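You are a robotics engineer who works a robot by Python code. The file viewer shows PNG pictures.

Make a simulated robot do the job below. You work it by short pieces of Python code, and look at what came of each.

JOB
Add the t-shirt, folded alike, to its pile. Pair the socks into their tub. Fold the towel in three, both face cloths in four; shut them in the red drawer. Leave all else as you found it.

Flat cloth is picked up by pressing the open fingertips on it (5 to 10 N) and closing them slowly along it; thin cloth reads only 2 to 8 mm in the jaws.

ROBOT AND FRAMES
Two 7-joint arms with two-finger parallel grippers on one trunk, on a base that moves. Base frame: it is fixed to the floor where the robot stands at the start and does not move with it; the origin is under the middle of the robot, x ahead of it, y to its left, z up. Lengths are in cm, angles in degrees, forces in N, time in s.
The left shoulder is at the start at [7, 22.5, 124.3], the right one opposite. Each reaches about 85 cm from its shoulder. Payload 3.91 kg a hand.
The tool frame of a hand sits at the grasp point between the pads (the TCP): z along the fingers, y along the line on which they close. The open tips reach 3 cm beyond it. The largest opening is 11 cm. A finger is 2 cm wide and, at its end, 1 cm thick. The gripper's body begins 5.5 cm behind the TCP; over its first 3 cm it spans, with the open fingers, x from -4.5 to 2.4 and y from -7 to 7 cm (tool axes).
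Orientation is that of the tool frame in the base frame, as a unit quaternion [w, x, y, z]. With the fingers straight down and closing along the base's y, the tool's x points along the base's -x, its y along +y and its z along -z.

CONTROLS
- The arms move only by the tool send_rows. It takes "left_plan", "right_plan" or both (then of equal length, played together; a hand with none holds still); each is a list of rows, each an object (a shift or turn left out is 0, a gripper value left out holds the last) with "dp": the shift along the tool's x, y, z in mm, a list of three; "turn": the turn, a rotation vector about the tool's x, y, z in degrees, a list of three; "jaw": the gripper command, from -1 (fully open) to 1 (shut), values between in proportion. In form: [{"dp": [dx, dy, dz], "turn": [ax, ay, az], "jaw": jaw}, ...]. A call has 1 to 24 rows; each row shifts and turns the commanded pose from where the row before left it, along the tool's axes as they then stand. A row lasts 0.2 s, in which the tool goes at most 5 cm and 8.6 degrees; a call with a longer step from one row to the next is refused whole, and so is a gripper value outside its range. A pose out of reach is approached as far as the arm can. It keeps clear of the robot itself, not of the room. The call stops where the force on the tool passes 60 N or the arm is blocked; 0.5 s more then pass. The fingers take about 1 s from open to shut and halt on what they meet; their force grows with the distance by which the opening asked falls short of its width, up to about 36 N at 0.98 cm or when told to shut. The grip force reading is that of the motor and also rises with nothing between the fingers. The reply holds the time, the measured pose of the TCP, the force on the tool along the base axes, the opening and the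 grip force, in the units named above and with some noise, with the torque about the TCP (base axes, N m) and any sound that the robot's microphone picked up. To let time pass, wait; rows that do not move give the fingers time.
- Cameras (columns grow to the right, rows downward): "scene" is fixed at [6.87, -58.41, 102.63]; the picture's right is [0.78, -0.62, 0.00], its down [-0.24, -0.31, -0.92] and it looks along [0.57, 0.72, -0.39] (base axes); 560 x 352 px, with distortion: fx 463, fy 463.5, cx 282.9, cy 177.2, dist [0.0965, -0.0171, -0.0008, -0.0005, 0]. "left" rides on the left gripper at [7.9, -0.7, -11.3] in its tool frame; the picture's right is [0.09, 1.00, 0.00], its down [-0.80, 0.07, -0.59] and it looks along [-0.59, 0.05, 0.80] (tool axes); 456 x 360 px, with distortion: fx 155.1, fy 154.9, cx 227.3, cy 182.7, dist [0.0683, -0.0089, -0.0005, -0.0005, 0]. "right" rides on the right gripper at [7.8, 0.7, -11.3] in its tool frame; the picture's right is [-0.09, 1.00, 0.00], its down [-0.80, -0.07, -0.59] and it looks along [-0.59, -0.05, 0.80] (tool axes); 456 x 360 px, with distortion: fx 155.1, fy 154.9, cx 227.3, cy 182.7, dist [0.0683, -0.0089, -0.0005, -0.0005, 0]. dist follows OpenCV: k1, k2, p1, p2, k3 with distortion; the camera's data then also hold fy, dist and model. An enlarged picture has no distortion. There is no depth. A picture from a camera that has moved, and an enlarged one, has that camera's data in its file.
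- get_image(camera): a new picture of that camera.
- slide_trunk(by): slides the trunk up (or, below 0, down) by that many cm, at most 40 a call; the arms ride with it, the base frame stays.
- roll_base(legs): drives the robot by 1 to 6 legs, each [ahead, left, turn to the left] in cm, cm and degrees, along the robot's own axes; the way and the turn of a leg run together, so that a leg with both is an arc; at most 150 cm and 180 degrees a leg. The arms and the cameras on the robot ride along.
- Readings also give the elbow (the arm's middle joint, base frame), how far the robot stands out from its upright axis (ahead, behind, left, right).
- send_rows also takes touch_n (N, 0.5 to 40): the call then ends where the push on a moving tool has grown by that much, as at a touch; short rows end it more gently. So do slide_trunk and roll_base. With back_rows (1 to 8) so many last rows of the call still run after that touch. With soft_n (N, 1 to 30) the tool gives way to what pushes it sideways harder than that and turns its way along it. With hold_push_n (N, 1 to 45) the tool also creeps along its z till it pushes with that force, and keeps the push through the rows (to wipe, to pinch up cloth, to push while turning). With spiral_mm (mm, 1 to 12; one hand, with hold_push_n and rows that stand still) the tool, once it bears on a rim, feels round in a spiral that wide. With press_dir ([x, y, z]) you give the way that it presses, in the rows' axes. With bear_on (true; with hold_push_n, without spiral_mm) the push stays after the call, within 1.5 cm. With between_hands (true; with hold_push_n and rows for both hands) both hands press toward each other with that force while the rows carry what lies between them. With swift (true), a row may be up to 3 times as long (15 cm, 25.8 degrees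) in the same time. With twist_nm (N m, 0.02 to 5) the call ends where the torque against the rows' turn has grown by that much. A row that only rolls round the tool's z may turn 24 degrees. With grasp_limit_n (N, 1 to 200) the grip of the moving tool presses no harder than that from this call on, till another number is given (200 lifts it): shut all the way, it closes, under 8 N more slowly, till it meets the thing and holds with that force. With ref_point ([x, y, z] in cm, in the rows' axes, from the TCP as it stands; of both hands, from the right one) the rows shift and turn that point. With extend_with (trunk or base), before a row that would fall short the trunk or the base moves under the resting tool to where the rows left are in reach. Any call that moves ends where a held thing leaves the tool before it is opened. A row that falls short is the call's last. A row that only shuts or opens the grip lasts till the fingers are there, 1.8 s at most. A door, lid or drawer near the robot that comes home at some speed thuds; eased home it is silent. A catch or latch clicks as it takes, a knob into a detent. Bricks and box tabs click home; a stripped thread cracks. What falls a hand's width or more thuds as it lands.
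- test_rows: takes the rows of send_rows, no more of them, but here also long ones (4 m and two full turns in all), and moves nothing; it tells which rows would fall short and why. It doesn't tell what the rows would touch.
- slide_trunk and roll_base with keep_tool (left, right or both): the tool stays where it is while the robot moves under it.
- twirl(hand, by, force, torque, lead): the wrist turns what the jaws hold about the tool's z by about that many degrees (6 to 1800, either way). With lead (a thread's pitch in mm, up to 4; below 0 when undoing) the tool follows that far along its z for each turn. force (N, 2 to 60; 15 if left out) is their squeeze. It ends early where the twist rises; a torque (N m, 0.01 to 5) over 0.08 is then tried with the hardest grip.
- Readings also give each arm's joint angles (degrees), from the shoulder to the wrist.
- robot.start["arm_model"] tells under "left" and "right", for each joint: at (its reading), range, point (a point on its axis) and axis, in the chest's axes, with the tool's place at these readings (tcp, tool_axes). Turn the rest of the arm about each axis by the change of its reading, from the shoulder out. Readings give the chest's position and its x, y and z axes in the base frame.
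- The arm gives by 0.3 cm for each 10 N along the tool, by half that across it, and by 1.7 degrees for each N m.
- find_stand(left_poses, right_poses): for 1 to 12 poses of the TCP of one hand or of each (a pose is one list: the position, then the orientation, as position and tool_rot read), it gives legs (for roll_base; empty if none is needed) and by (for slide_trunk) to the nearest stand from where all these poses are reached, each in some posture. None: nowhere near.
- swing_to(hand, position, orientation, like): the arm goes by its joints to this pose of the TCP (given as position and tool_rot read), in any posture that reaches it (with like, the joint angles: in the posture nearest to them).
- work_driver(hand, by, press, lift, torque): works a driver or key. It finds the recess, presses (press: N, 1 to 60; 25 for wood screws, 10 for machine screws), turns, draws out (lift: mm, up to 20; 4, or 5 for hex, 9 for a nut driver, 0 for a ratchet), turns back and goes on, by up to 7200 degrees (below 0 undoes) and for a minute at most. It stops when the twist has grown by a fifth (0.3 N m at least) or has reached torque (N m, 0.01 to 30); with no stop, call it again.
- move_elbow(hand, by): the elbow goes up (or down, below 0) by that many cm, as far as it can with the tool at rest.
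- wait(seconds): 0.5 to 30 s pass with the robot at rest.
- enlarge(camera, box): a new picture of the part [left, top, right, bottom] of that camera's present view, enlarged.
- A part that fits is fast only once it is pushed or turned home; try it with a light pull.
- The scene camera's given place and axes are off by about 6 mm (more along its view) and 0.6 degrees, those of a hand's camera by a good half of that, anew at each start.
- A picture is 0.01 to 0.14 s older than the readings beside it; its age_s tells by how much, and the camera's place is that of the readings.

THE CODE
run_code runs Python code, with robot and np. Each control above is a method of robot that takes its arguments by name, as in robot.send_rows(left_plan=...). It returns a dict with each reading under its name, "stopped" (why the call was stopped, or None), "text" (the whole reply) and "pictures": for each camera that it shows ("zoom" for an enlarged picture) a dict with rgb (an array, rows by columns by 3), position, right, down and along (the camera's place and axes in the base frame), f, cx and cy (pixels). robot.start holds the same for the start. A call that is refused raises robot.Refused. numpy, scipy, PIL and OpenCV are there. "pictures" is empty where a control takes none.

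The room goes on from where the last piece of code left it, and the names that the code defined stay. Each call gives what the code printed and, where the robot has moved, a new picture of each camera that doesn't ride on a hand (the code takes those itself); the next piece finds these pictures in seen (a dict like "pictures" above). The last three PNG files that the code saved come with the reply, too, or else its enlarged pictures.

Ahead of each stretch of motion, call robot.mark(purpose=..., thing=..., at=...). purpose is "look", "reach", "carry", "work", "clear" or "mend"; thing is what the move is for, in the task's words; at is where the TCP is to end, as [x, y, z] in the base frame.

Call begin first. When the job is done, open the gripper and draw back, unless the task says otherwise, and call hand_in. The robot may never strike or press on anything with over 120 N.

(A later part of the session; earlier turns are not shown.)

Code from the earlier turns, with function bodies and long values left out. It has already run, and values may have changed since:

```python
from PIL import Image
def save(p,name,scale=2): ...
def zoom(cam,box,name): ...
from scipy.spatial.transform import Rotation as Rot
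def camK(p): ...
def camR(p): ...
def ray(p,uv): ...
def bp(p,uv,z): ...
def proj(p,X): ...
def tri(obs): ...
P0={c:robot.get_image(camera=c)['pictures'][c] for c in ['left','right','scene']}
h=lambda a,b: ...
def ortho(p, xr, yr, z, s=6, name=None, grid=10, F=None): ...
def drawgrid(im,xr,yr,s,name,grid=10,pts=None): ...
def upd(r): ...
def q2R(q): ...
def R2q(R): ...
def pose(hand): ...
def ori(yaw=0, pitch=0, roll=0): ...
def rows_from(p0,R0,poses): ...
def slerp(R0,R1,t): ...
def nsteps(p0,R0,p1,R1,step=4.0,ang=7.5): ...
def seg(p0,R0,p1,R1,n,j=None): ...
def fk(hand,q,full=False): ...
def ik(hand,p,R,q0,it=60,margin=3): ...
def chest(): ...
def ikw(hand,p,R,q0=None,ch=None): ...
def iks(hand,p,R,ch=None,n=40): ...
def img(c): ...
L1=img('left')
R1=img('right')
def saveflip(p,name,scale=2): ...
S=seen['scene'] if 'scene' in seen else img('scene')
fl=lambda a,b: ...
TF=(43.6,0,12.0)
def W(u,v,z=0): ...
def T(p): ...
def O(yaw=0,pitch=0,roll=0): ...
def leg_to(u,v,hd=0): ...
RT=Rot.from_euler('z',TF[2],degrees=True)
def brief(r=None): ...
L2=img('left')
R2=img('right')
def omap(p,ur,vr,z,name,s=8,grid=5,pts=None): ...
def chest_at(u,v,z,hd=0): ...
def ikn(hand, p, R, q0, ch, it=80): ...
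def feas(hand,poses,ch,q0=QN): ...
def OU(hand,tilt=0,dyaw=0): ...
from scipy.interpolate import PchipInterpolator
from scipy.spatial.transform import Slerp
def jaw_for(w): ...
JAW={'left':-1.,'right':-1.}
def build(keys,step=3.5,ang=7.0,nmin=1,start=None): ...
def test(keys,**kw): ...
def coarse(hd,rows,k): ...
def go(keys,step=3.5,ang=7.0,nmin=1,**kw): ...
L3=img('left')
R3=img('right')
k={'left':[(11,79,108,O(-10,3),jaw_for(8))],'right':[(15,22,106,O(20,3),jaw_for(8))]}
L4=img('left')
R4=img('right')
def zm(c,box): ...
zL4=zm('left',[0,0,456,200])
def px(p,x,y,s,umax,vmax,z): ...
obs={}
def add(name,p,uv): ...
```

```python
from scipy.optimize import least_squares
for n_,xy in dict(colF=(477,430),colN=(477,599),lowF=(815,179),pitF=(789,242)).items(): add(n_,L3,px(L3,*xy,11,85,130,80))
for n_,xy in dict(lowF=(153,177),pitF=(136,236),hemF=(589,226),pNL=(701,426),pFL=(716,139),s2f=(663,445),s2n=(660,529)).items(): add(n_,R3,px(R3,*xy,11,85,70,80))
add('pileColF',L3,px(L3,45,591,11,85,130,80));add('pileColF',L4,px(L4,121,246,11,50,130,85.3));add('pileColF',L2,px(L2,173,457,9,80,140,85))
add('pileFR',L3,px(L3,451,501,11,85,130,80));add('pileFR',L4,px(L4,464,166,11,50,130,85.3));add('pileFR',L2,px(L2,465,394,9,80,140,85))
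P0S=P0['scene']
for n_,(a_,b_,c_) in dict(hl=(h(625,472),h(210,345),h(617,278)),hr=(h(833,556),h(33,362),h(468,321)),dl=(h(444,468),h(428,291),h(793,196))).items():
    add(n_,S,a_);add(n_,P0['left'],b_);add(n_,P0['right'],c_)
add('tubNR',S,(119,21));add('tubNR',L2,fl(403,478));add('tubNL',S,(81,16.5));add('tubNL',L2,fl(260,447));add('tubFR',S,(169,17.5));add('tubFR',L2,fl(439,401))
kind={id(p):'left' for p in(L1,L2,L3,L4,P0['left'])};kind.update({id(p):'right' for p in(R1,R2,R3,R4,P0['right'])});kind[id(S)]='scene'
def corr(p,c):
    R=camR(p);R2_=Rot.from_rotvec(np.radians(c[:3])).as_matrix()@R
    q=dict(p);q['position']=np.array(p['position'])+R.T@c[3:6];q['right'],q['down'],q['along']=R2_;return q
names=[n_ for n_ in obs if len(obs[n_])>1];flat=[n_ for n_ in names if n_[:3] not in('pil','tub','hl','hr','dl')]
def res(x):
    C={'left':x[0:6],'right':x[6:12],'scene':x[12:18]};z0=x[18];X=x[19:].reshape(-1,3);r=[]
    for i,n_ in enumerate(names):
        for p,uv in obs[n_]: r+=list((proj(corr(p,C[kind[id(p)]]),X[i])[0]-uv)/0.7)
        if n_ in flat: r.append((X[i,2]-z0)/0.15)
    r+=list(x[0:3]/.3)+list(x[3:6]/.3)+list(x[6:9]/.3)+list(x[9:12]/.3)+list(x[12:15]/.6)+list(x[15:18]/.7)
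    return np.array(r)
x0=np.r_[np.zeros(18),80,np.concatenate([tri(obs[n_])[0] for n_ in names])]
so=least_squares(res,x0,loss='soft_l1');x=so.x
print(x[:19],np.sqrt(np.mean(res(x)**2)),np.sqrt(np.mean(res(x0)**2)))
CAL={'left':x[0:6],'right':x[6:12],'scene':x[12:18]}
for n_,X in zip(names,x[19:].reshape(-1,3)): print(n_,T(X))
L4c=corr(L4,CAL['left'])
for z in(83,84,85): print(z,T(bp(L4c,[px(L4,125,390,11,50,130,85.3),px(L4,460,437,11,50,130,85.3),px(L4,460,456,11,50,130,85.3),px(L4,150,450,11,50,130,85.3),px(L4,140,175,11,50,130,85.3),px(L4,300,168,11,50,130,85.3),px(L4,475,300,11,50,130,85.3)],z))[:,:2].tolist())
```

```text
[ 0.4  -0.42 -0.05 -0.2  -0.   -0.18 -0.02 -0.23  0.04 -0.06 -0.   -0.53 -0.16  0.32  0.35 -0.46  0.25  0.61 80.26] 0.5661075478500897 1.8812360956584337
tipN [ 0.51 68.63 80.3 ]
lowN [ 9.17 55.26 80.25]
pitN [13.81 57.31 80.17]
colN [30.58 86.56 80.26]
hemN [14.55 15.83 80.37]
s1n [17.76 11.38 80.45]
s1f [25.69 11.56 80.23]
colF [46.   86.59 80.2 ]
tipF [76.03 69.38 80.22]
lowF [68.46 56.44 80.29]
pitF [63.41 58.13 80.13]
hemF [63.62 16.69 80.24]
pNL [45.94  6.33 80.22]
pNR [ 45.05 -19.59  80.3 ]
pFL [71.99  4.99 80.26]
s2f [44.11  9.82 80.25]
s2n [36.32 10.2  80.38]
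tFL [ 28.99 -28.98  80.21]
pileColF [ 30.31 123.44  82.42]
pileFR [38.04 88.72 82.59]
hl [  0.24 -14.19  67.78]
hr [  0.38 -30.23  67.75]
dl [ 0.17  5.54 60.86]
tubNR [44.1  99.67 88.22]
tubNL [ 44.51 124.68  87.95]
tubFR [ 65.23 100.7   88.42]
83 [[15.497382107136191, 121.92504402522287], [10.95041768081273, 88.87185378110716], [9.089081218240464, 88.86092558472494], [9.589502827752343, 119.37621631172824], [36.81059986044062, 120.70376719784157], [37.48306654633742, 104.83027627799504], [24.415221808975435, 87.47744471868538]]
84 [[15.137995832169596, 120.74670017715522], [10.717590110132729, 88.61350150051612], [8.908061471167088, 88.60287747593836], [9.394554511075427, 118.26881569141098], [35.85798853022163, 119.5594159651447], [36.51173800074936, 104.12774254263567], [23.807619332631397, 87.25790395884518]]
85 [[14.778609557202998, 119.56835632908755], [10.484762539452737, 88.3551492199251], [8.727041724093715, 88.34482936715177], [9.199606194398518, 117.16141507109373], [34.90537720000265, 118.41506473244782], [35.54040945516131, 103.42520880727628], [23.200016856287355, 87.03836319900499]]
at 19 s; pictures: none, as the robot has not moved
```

```python
def img(c): return corr(robot.get_image(camera=c)['pictures'][c],CAL[c])
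def zm(c,box): return corr(robot.enlarge(camera=c,box=box)['pictures']['zoom'],CAL[c])
robot.mark(purpose='reach',thing='the t-shirt (near sleeve and hem corner)',at=list(W(3.7,68,83.2)))
k={'left':[(4.5,69,90,OU('left',0,15),jaw_for(4.6)),(3.7,68,84.3,OU('left'))],'right':[(17.3,18.5,90,OU('right',0,-15),jaw_for(4.6)),(17.5,18,84.3,OU('right'))]}
t=test(k)
if 'every' in t:
    go(k);brief()
    save(zm('left',[130,60,330,220]),'a.png');save(zm('right',[130,60,330,220]),'b.png');save(zm('scene',[0,20,300,150]),'c.png')
```

```text
12 rows: every row is in reach
EXTRA ["left joints allow a turn about the tool's z of: [260.0, -100.0]", "right joints allow a turn about the tool's z of: [150.0, -210.0]"]
t=23.0 stopped=None
 left T=[ 3.63 68.01 84.35] z=[ 0. -0. -1.] y=[ 1. -0.  0.] F=[0.73 0.05 1.2 ] open=4.58 grip=0.1 j=[  78   36 -126  118  -54  -29   76]
 right T=[17.51 17.99 84.38] z=[-0.    0.01 -1.  ] y=[-1.  0.  0.] F=[-0.91 -0.42 -1.3 ] open=4.53 grip=0.1 j=[  83   61 -124   93  -50   -5   32]
 baseT=[-24.38  54.09] hd=-0.2 chestz=132.4
at 23 s; pictures: scene, a.png, b.png, c.png
```

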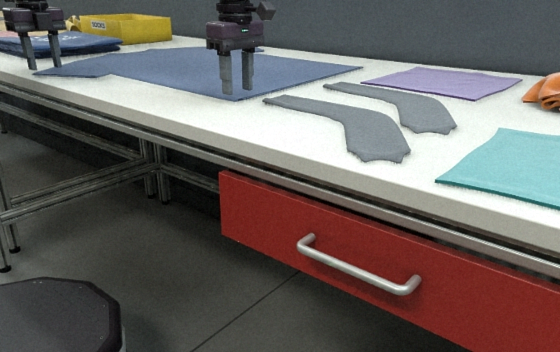

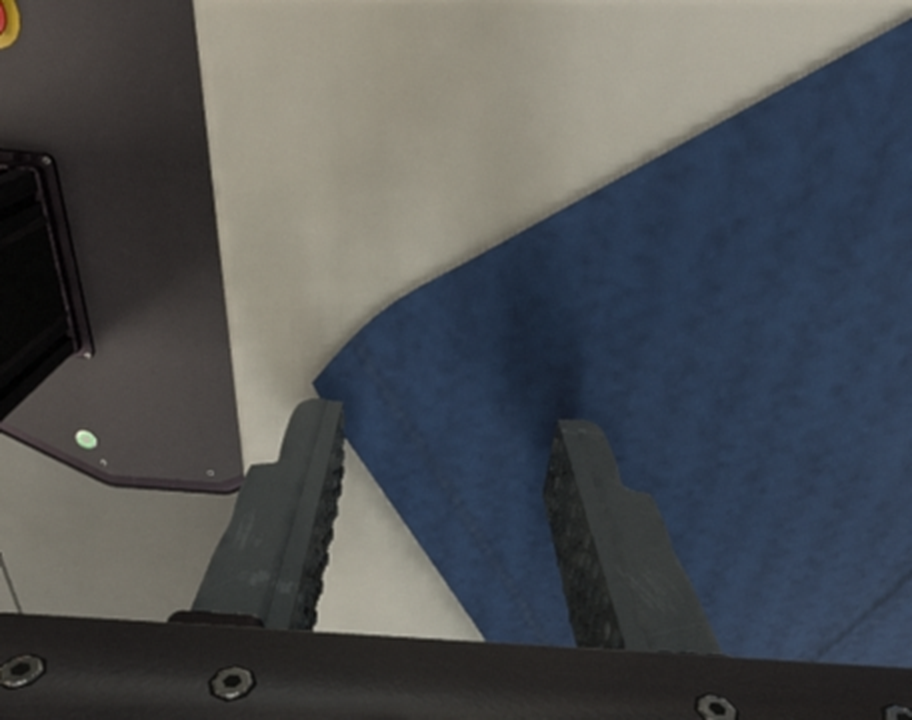

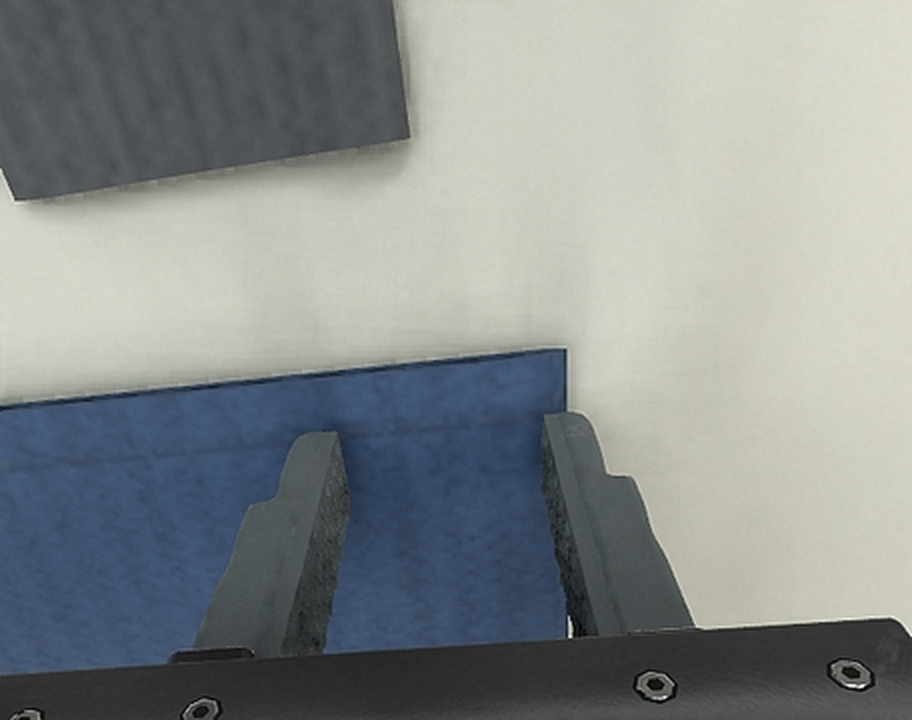

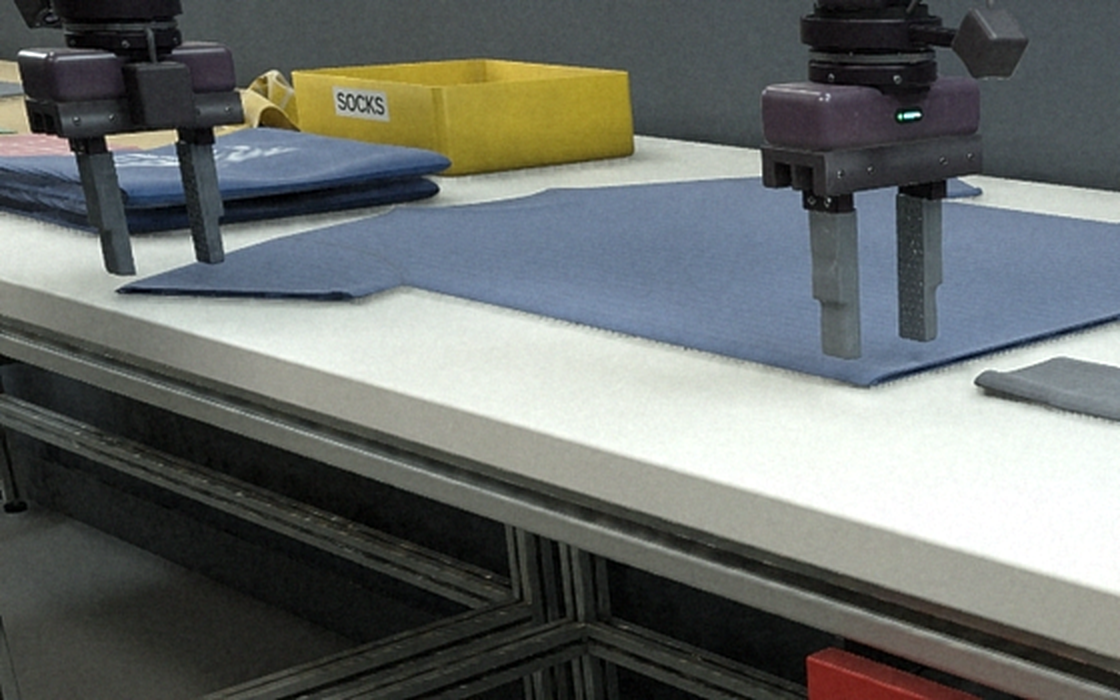

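```python
Lc=img('left');save(Lc,'full.png')
def pinch(hands,w0,f=7,still=7,n=6,hold=2):
    ws=list(np.linspace(w0,0,n+1)[1:])
    rows=[{'dp':[0,0,0]} for _ in range(still)]+[{'dp':[0,0,0],'jaw':jaw_for(w)} for w in ws]+[{'dp':[0,0,0],'jaw':1.0} for _ in range(hold)]
    r=upd(robot.send_rows(**{hd+'_plan':rows for hd in hands},hold_push_n=f))
    for hd in hands: JAW[hd]=1.
    ex=[l for l in r['text'].split('\n') if not l.split(':')[0] in robot.start and 'joints allow' not in l]
    print(ex);brief();return r
robot.mark(purpose='reach',thing='the t-shirt (pinch near sleeve and hem corner)',at=list(W(3.7,68,83.2)))
pinch(['left','right'],4.6)
a=zm('left',[130,60,330,220]);b=zm('right',[130,60,330,220])
def side(ps,name,scale=1):
    im=np.concatenate([np.asarray(p['rgb']).astype(np.uint8) for p in ps],1);I=Image.fromarray(im)
    I.resize((int(I.width*scale),int(I.height*scale)),Image.LANCZOS).save(name)
side([a,b],'a.png',1.4);save(zm('scene',[0,20,300,150]),'c.png')
```

```text
['left_mean force: [0.61, -0.01, 3.98]', 'right_mean force: [1.26, -0.34, 5.48]']
t=28.3 stopped=None
 left T=[ 3.69 68.   83.23] z=[-0. -0. -1.] y=[ 1. -0. -0.] F=[0.84 0.13 6.8 ] open=0.18 grip=30.4 j=[  76   35 -127  116  -52  -29   74]
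 right T=[17.64 18.14 83.25] z=[ 0. -0. -1.] y=[-1. -0. -0.] F=[ 1.47 -0.31  7.  ] open=0.44 grip=29.0 j=[  81   59 -124   91  -49   -6   31]
 baseT=[-24.38  54.09] hd=-0.2 chestz=132.4
at 28 s; pictures: scene, full.png, a.png, c.png
```

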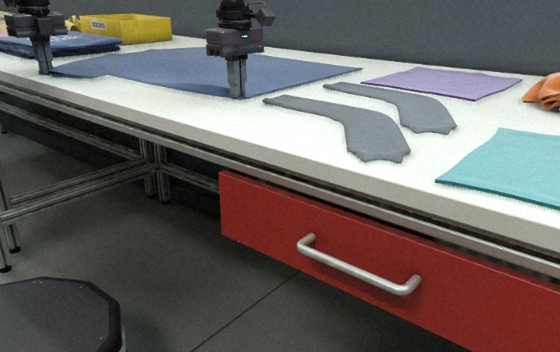

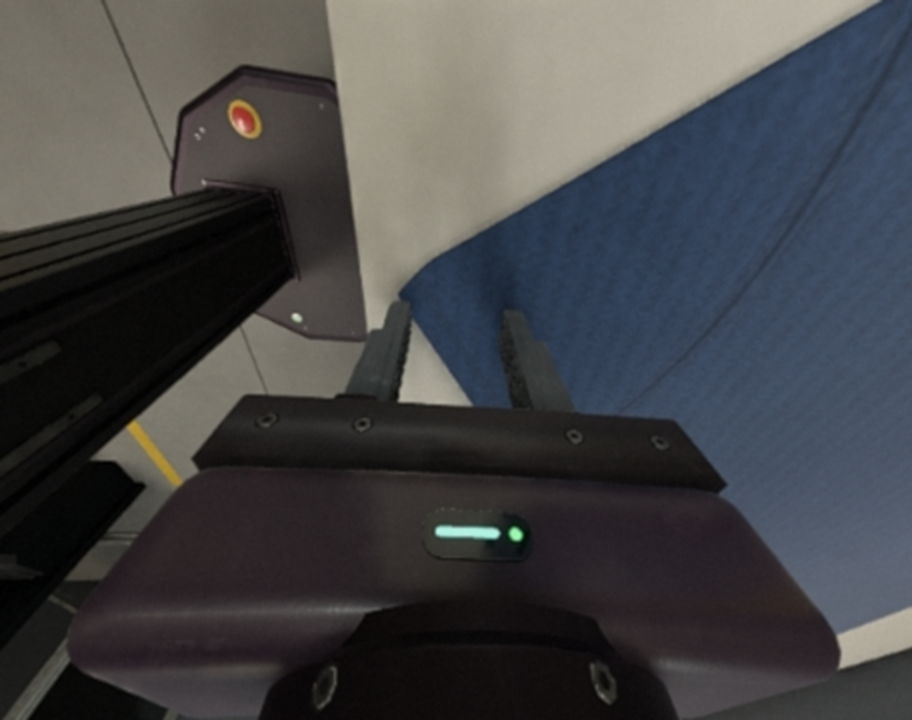

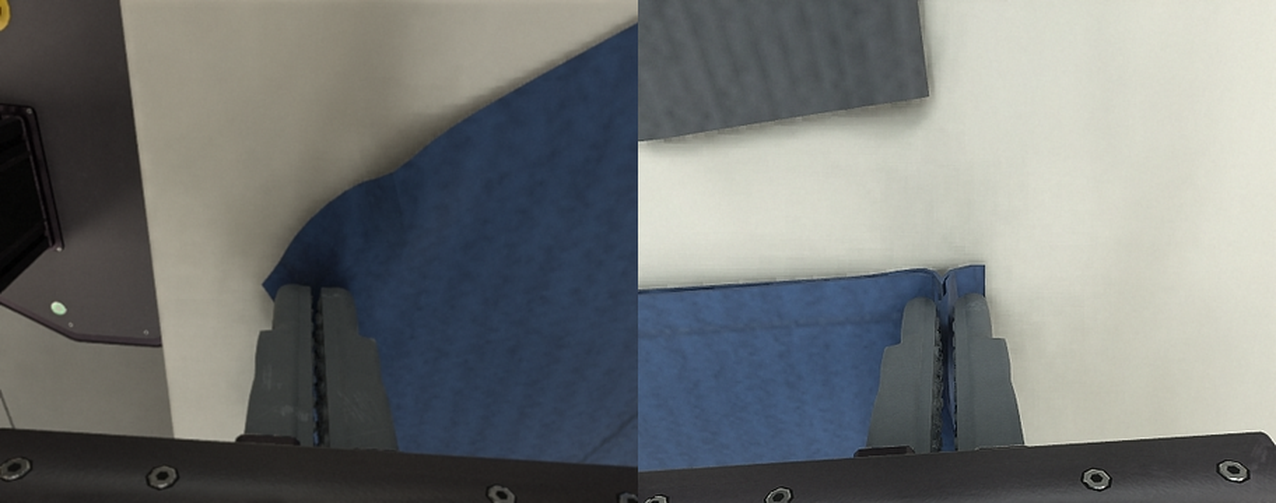

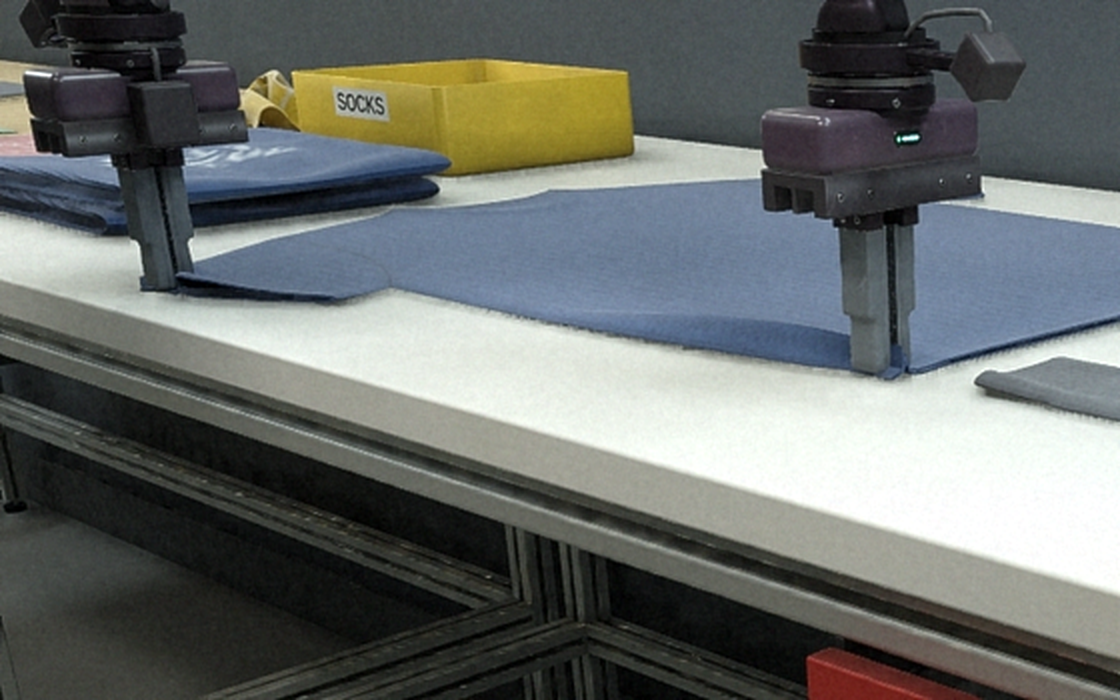

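```python
# column position from the last left picture
for uv in [h(288,268),h(150,405),h(20,525),h(275,195),h(150,240)]:
    v_=ray(Lc,uv)[0];o=Lc['position'];print([T(o+v_*(zz-o[2])/v_[2])[:2] for zz in (20,60,80)])
robot.mark(purpose='work',thing='the t-shirt (draw it nearer, fold the near side in)',at=list(W(-11.3,66.5,84.5)))
k={'left':[(2,67.8,84.5),(-11.3,66.5,84.5)],'right':[(15.9,17.9,84.5),(2.6,16.6,84.5)]}
t=test(k,step=1.8)
if 'every' in t:
    go(k,step=1.8);brief()
    a=img('left');b=img('right');side([a,b],'a.png',1.4);S2=img('scene');save(zm('scene',[0,20,380,150]),'c.png');omap(S2,[-15,70],[0,100],80.3,'b.png',9)
```

```text
[array([-34.33,  45.49]), array([-14.78,  61.61]), array([-5.  , 69.67])]
[array([-86.  ,  -3.99]), array([-39.19,  38.23]), array([-15.79,  59.35])]
[array([-166.68,  -79.55]), array([-77.31,   2.53]), array([-32.62,  43.58])]
[array([-33.15,  60.92]), array([-14.22,  68.9 ]), array([-4.76, 72.89])]
[array([-62.18,  48.62]), array([-27.94,  63.09]), array([-10.82,  70.33])]
9 rows: every row is in reach
EXTRA ["left joints allow a turn about the tool's z of: [280.0, -300.0]", "right joints allow a turn about the tool's z of: [150.0, -190.0]"]
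t=31.3 stopped=None
 left T=[-11.35  66.56  84.3 ] z=[-0. -0. -1.] y=[ 1. -0. -0.] F=[1.7  0.76 2.6 ] open=0.18 grip=30.2 j=[  62   30 -129  129  -59  -52   93]
 right T=[ 2.49 16.52 84.22] z=[-0. -0. -1.] y=[-1. -0.  0.] F=[-1.68  0.77 -1.1 ] open=0.42 grip=28.1 j=[  76   85 -124  115  -45  -20   23]
 baseT=[-24.38  54.09] hd=-0.2 chestz=132.3
at 31 s; pictures: scene, a.png, c.png, b.png
```

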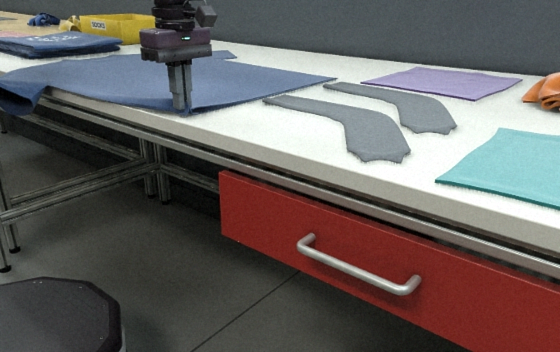

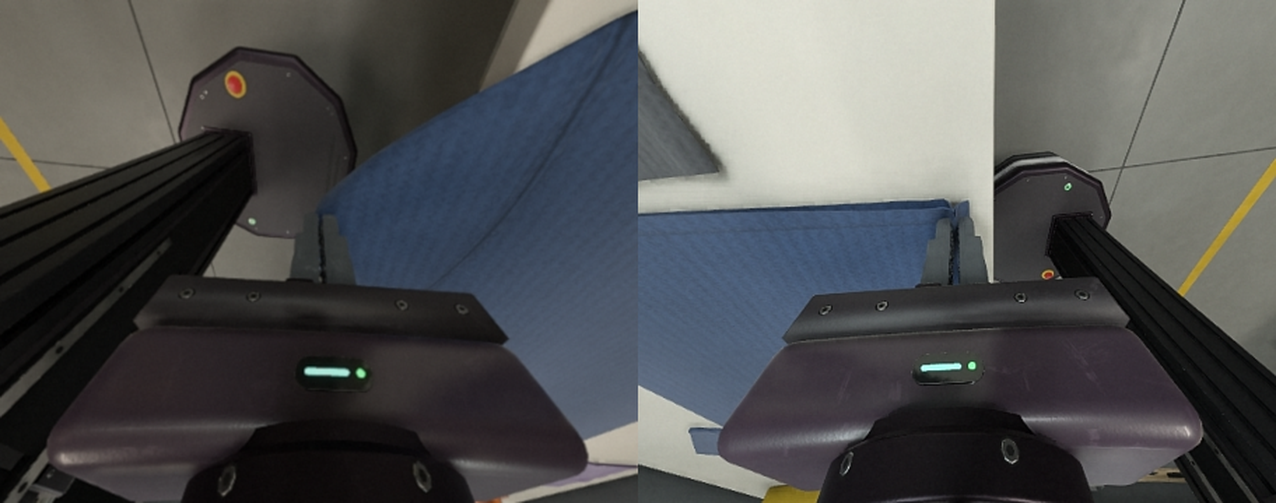

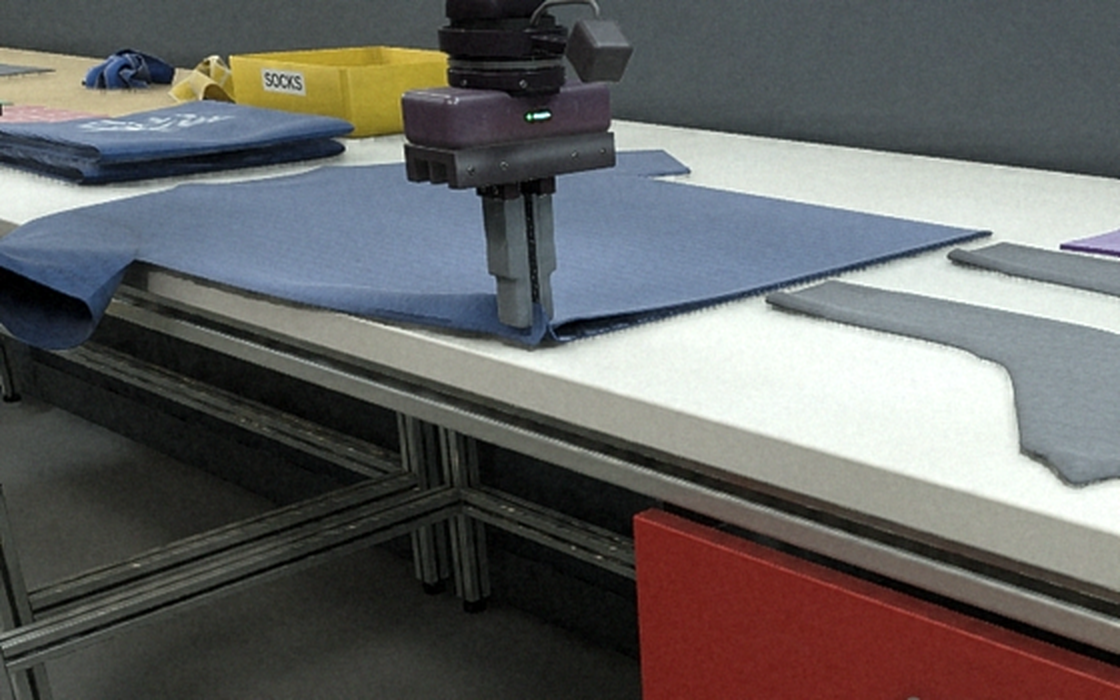

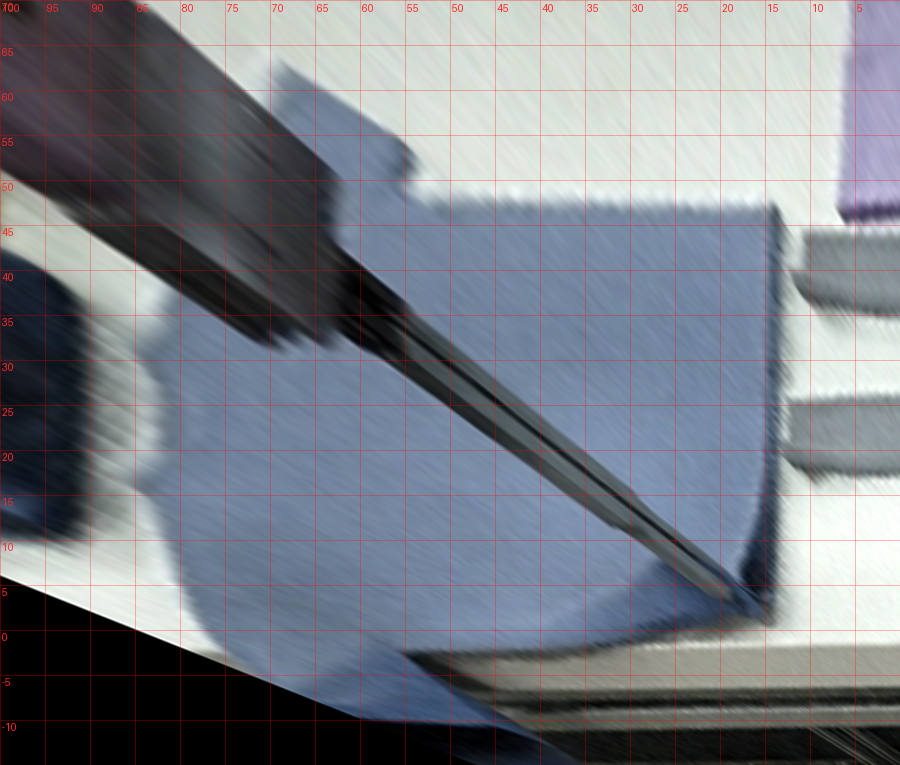

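```python
def tk(u,v,z,R,jaw=None):
    d=RT.inv().apply(R.apply([0,0,3.]));return (u-d[0],v-d[1],z-d[2],R,jaw)
robot.mark(purpose='work',thing='the t-shirt (fold the near side in)',at=list(W(27,66.5,85)))
k={'left':[tk(-3.5,66.6,89.5,OU('left',0)),tk(6,66.6,96,OU('left',-3)),tk(15,66.6,94.5,OU('left',-8)),tk(22,66.6,88.5,OU('left',-12)),tk(26,66.6,82.8,OU('left',-15))],
   'right':[tk(5,16.4,84,OU('right',0)),tk(8.5,16.3,87,OU('right',-6)),tk(11,16.3,87,OU('right',-14)),tk(12.5,16.3,84.8,OU('right',-21)),tk(12.8,16.4,82.5,OU('right',-25))]}
t=test(k,step=2.6)
def look(ur=[-10,70],vr=[0,100],box=[0,20,380,150],z=80.5):
    global La,Ra,Sa
    La=img('left');Ra=img('right');Sa=img('scene')
    side([La,Ra],'a.png',1.4);save(zm('scene',box),'c.png')
    ims=[ortho(p,ur,vr,z,6,F=TF) for p in (La,Ra)]
    for i,im in enumerate(ims): drawgrid(im,ur,vr,6,'t%d.bmp'%i,5)
    I=np.concatenate([np.array(Image.open('t%d.bmp'%i)) for i in(0,1)],1);Image.fromarray(I).save('b.png')
if 'every' in t:
    go(k,step=2.6);brief();look()
```

```text
19 rows: every row is in reach
EXTRA ["left joints allow a turn about the tool's z of: [240.0, -140.0]", "right joints allow a turn about the tool's z of: [150.0, -200.0]"]
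t=35.6 stopped=None
 left T=[26.75 66.51 85.85] z=[-0.25 -0.   -0.97] y=[ 0.97 -0.01 -0.25] F=[ 1.15 -0.35  1.3 ] open=0.18 grip=30.0 j=[  82   10 -124   56  -65   22   49]
 right T=[14.03 16.4  85.17] z=[-0.42  0.   -0.91] y=[-0.91 -0.    0.42] F=[-2.36 -0.52  1.2 ] open=0.42 grip=27.8 j=[  76   50 -115   73  -76   11   23]
 baseT=[-24.38  54.09] hd=-0.2 chestz=132.5
at 36 s; pictures: scene, a.png, c.png, b.png
```

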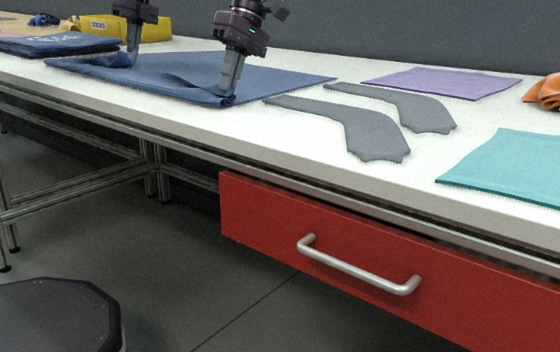

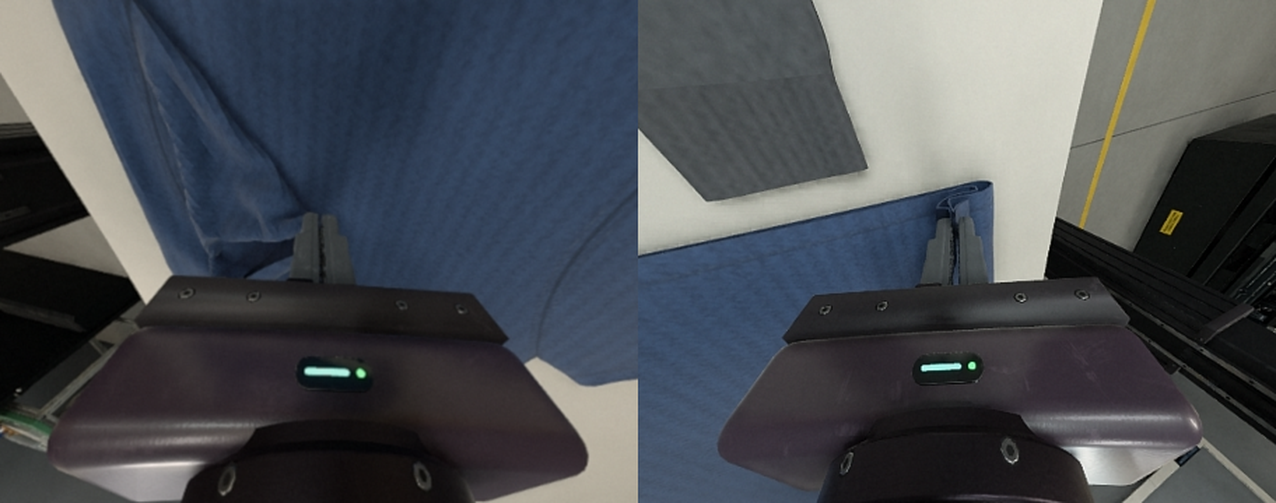

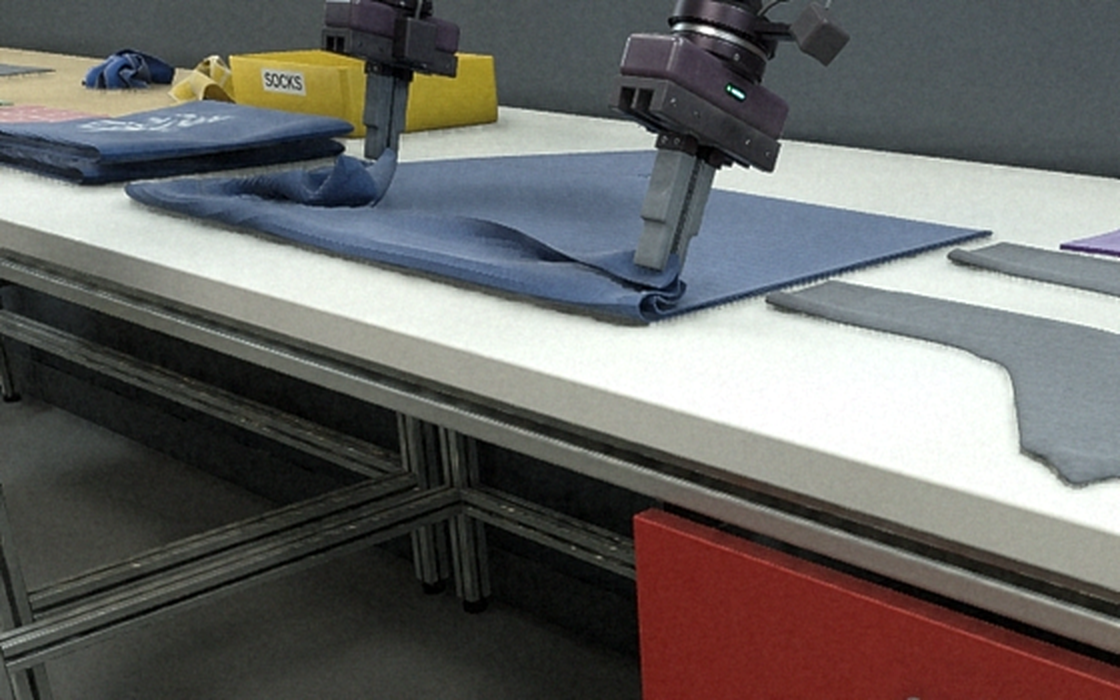

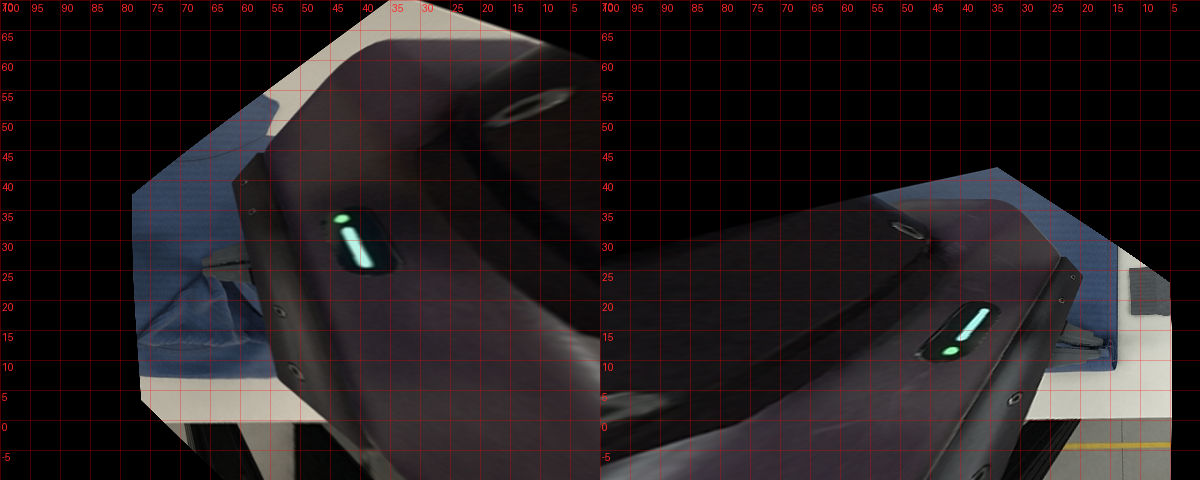

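```python
save(zm('scene',[35,50,155,105]),'a.png');save(zm('scene',[130,70,250,140]),'b.png');save(zm('left',[40,0,280,200]),'c.png')
```

```text
at 36 s; pictures: a.png, b.png, c.png
```

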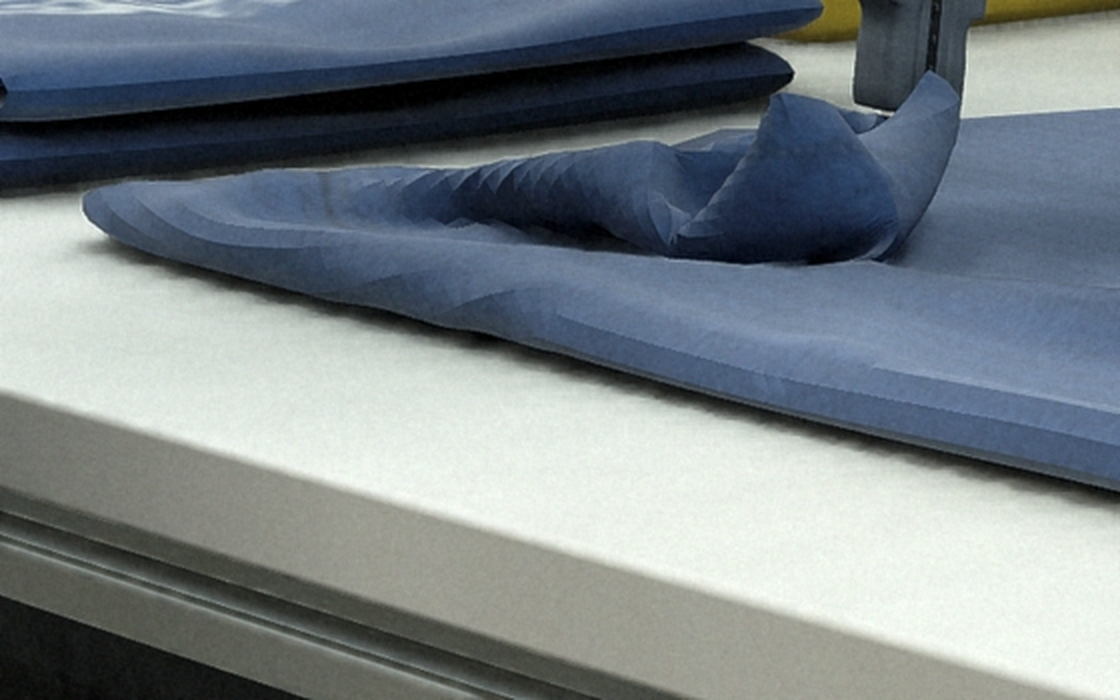

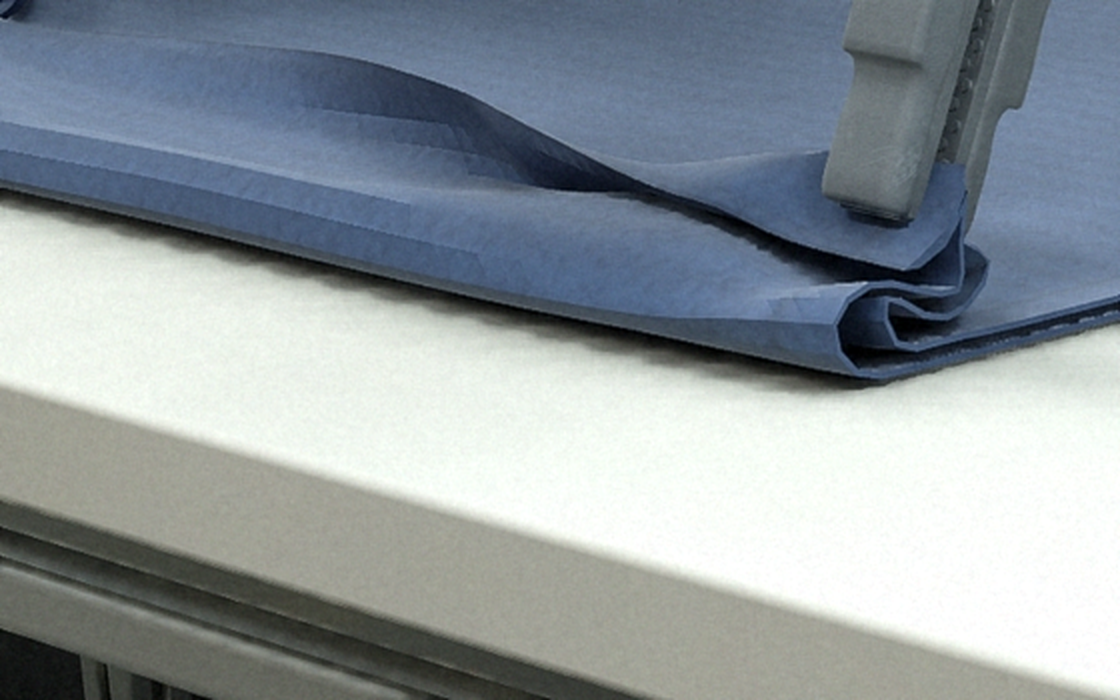

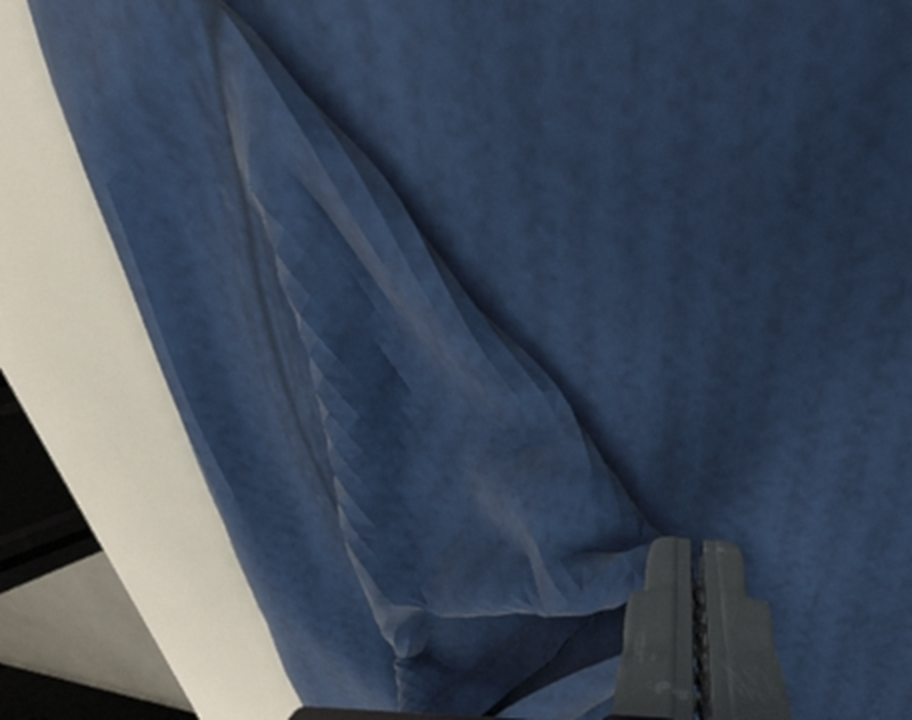

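```python
k={'left':[tk(28.8,66.8,82.6,OU('left',-15))],'right':[tk(13.1,16.4,82.5,OU('right',-25))]}
go(k,step=1.0);brief()
save(zm('scene',[35,50,155,105]),'a.png');save(zm('left',[40,0,280,200]),'c.png')
```

```text
EXTRA ["left joints allow a turn about the tool's z of: [230.0, -150.0]", "right joints allow a turn about the tool's z of: [150.0, -200.0]"]
t=37.5 stopped=None
 left T=[29.61 66.84 85.53] z=[-0.26 -0.   -0.96] y=[ 0.96  0.   -0.26] F=[ 0.41 -0.5   1.6 ] open=0.18 grip=29.8 j=[  80    3 -128   41  -66   31   44]
 right T=[14.45 16.32 85.21] z=[-0.42  0.   -0.91] y=[-0.91 -0.    0.42] F=[-3.77 -0.43  0.7 ] open=0.42 grip=28.4 j=[  76   49 -114   72  -76   12   23]
 baseT=[-24.38  54.09] hd=-0.2 chestz=132.5
at 37 s; pictures: scene, a.png, c.png
```

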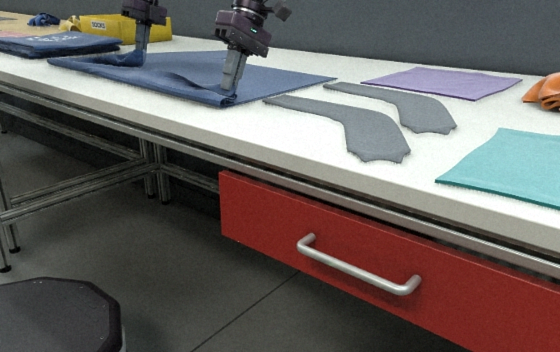

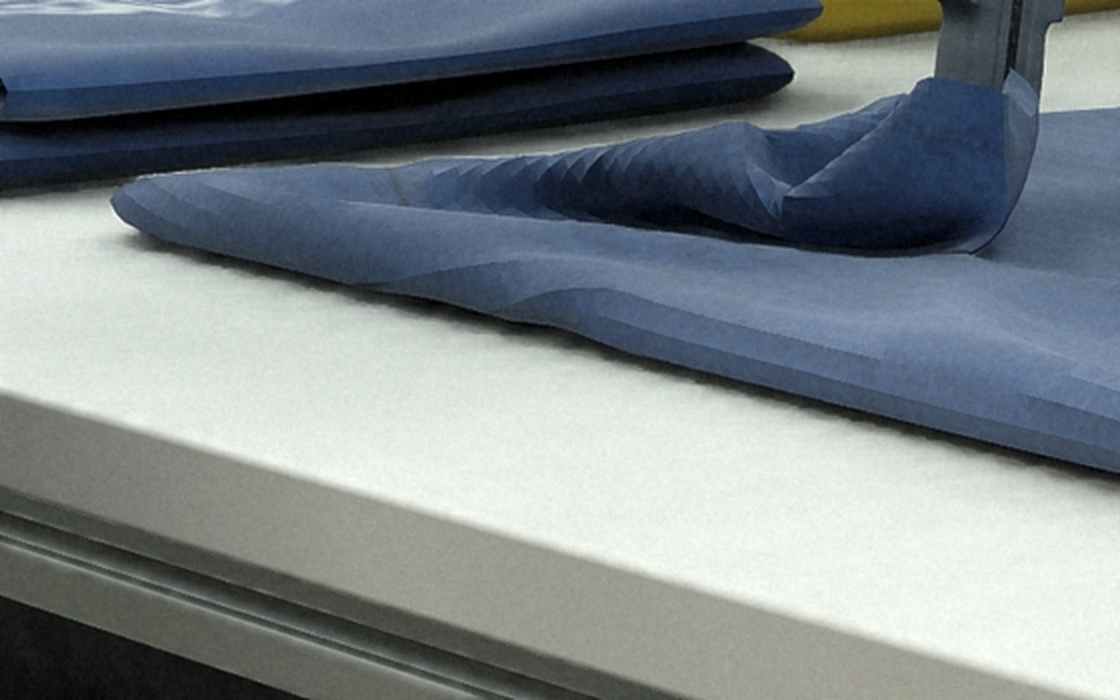

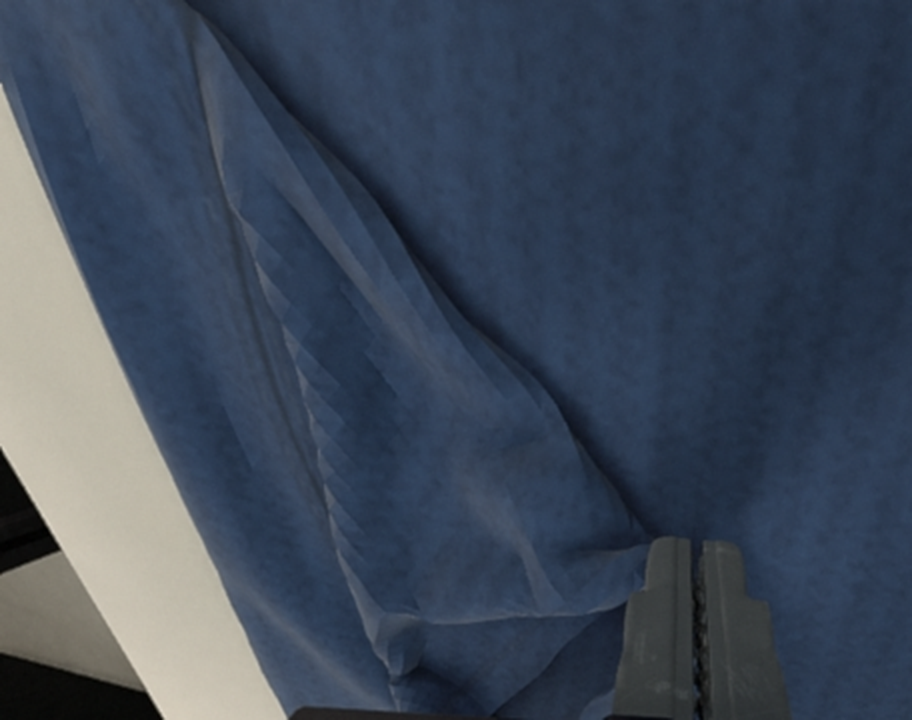

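```python
robot.mark(purpose='clear',thing='the t-shirt (near flap)',at=list(W(30,66,105)))
k={'left':[tk(29.3,66.8,82.8,OU('left',-14),jaw_for(2.5)),tk(30.5,66.8,83,OU('left',-10),jaw_for(4)),tk(33,66.8,83.5,OU('left',-3),jaw_for(4.6))],
   'right':[tk(13.8,16.4,82.7,OU('right',-25),jaw_for(2.5)),tk(16,16.4,82.8,OU('right',-22),jaw_for(4)),tk(21,16.6,82.8,OU('right',-15),jaw_for(4.6))]}
t=test(k,step=1.1)
if 'every' in t:
    go(k,step=1.1)
    k={'left':[(33,67,92,OU('left',0)),(30,68,108,OU('left',0))],'right':[(23,16.6,92,OU('right',-6)),(26,16,108,OU('right',0))]}
    t=test(k)
    if 'every' in t: go(k)
    brief();look()
```

```text
7 rows: every row is in reach
EXTRA ["left joints allow a turn about the tool's z of: [230.0, -150.0]", "right joints allow a turn about the tool's z of: [160.0, -210.0]"]
7 rows: every row is in reach
EXTRA ["left joints allow a turn about the tool's z of: [240.0, -110.0]", "right joints allow a turn about the tool's z of: [140.0, -200.0]"]
t=42.0 stopped=None
 left T=[ 30.1   68.03 108.01] z=[-0.01  0.   -1.  ] y=[ 1.    0.01 -0.01] F=[ 1.83 -1.51  1.5 ] open=4.62 grip=0.0 j=[ 110   25 -117   86  -74   20   59]
 right T=[ 26.06  15.89 108.04] z=[-0.  0. -1.] y=[-1. -0.  0.] F=[-0.63 -0.07 -1.2 ] open=4.44 grip=0.1 j=[ 116   59 -122   90  -80   13   28]
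 baseT=[-24.39  54.09] hd=-0.2 chestz=132.4
at 42 s; pictures: scene, a.png, c.png, b.png
```

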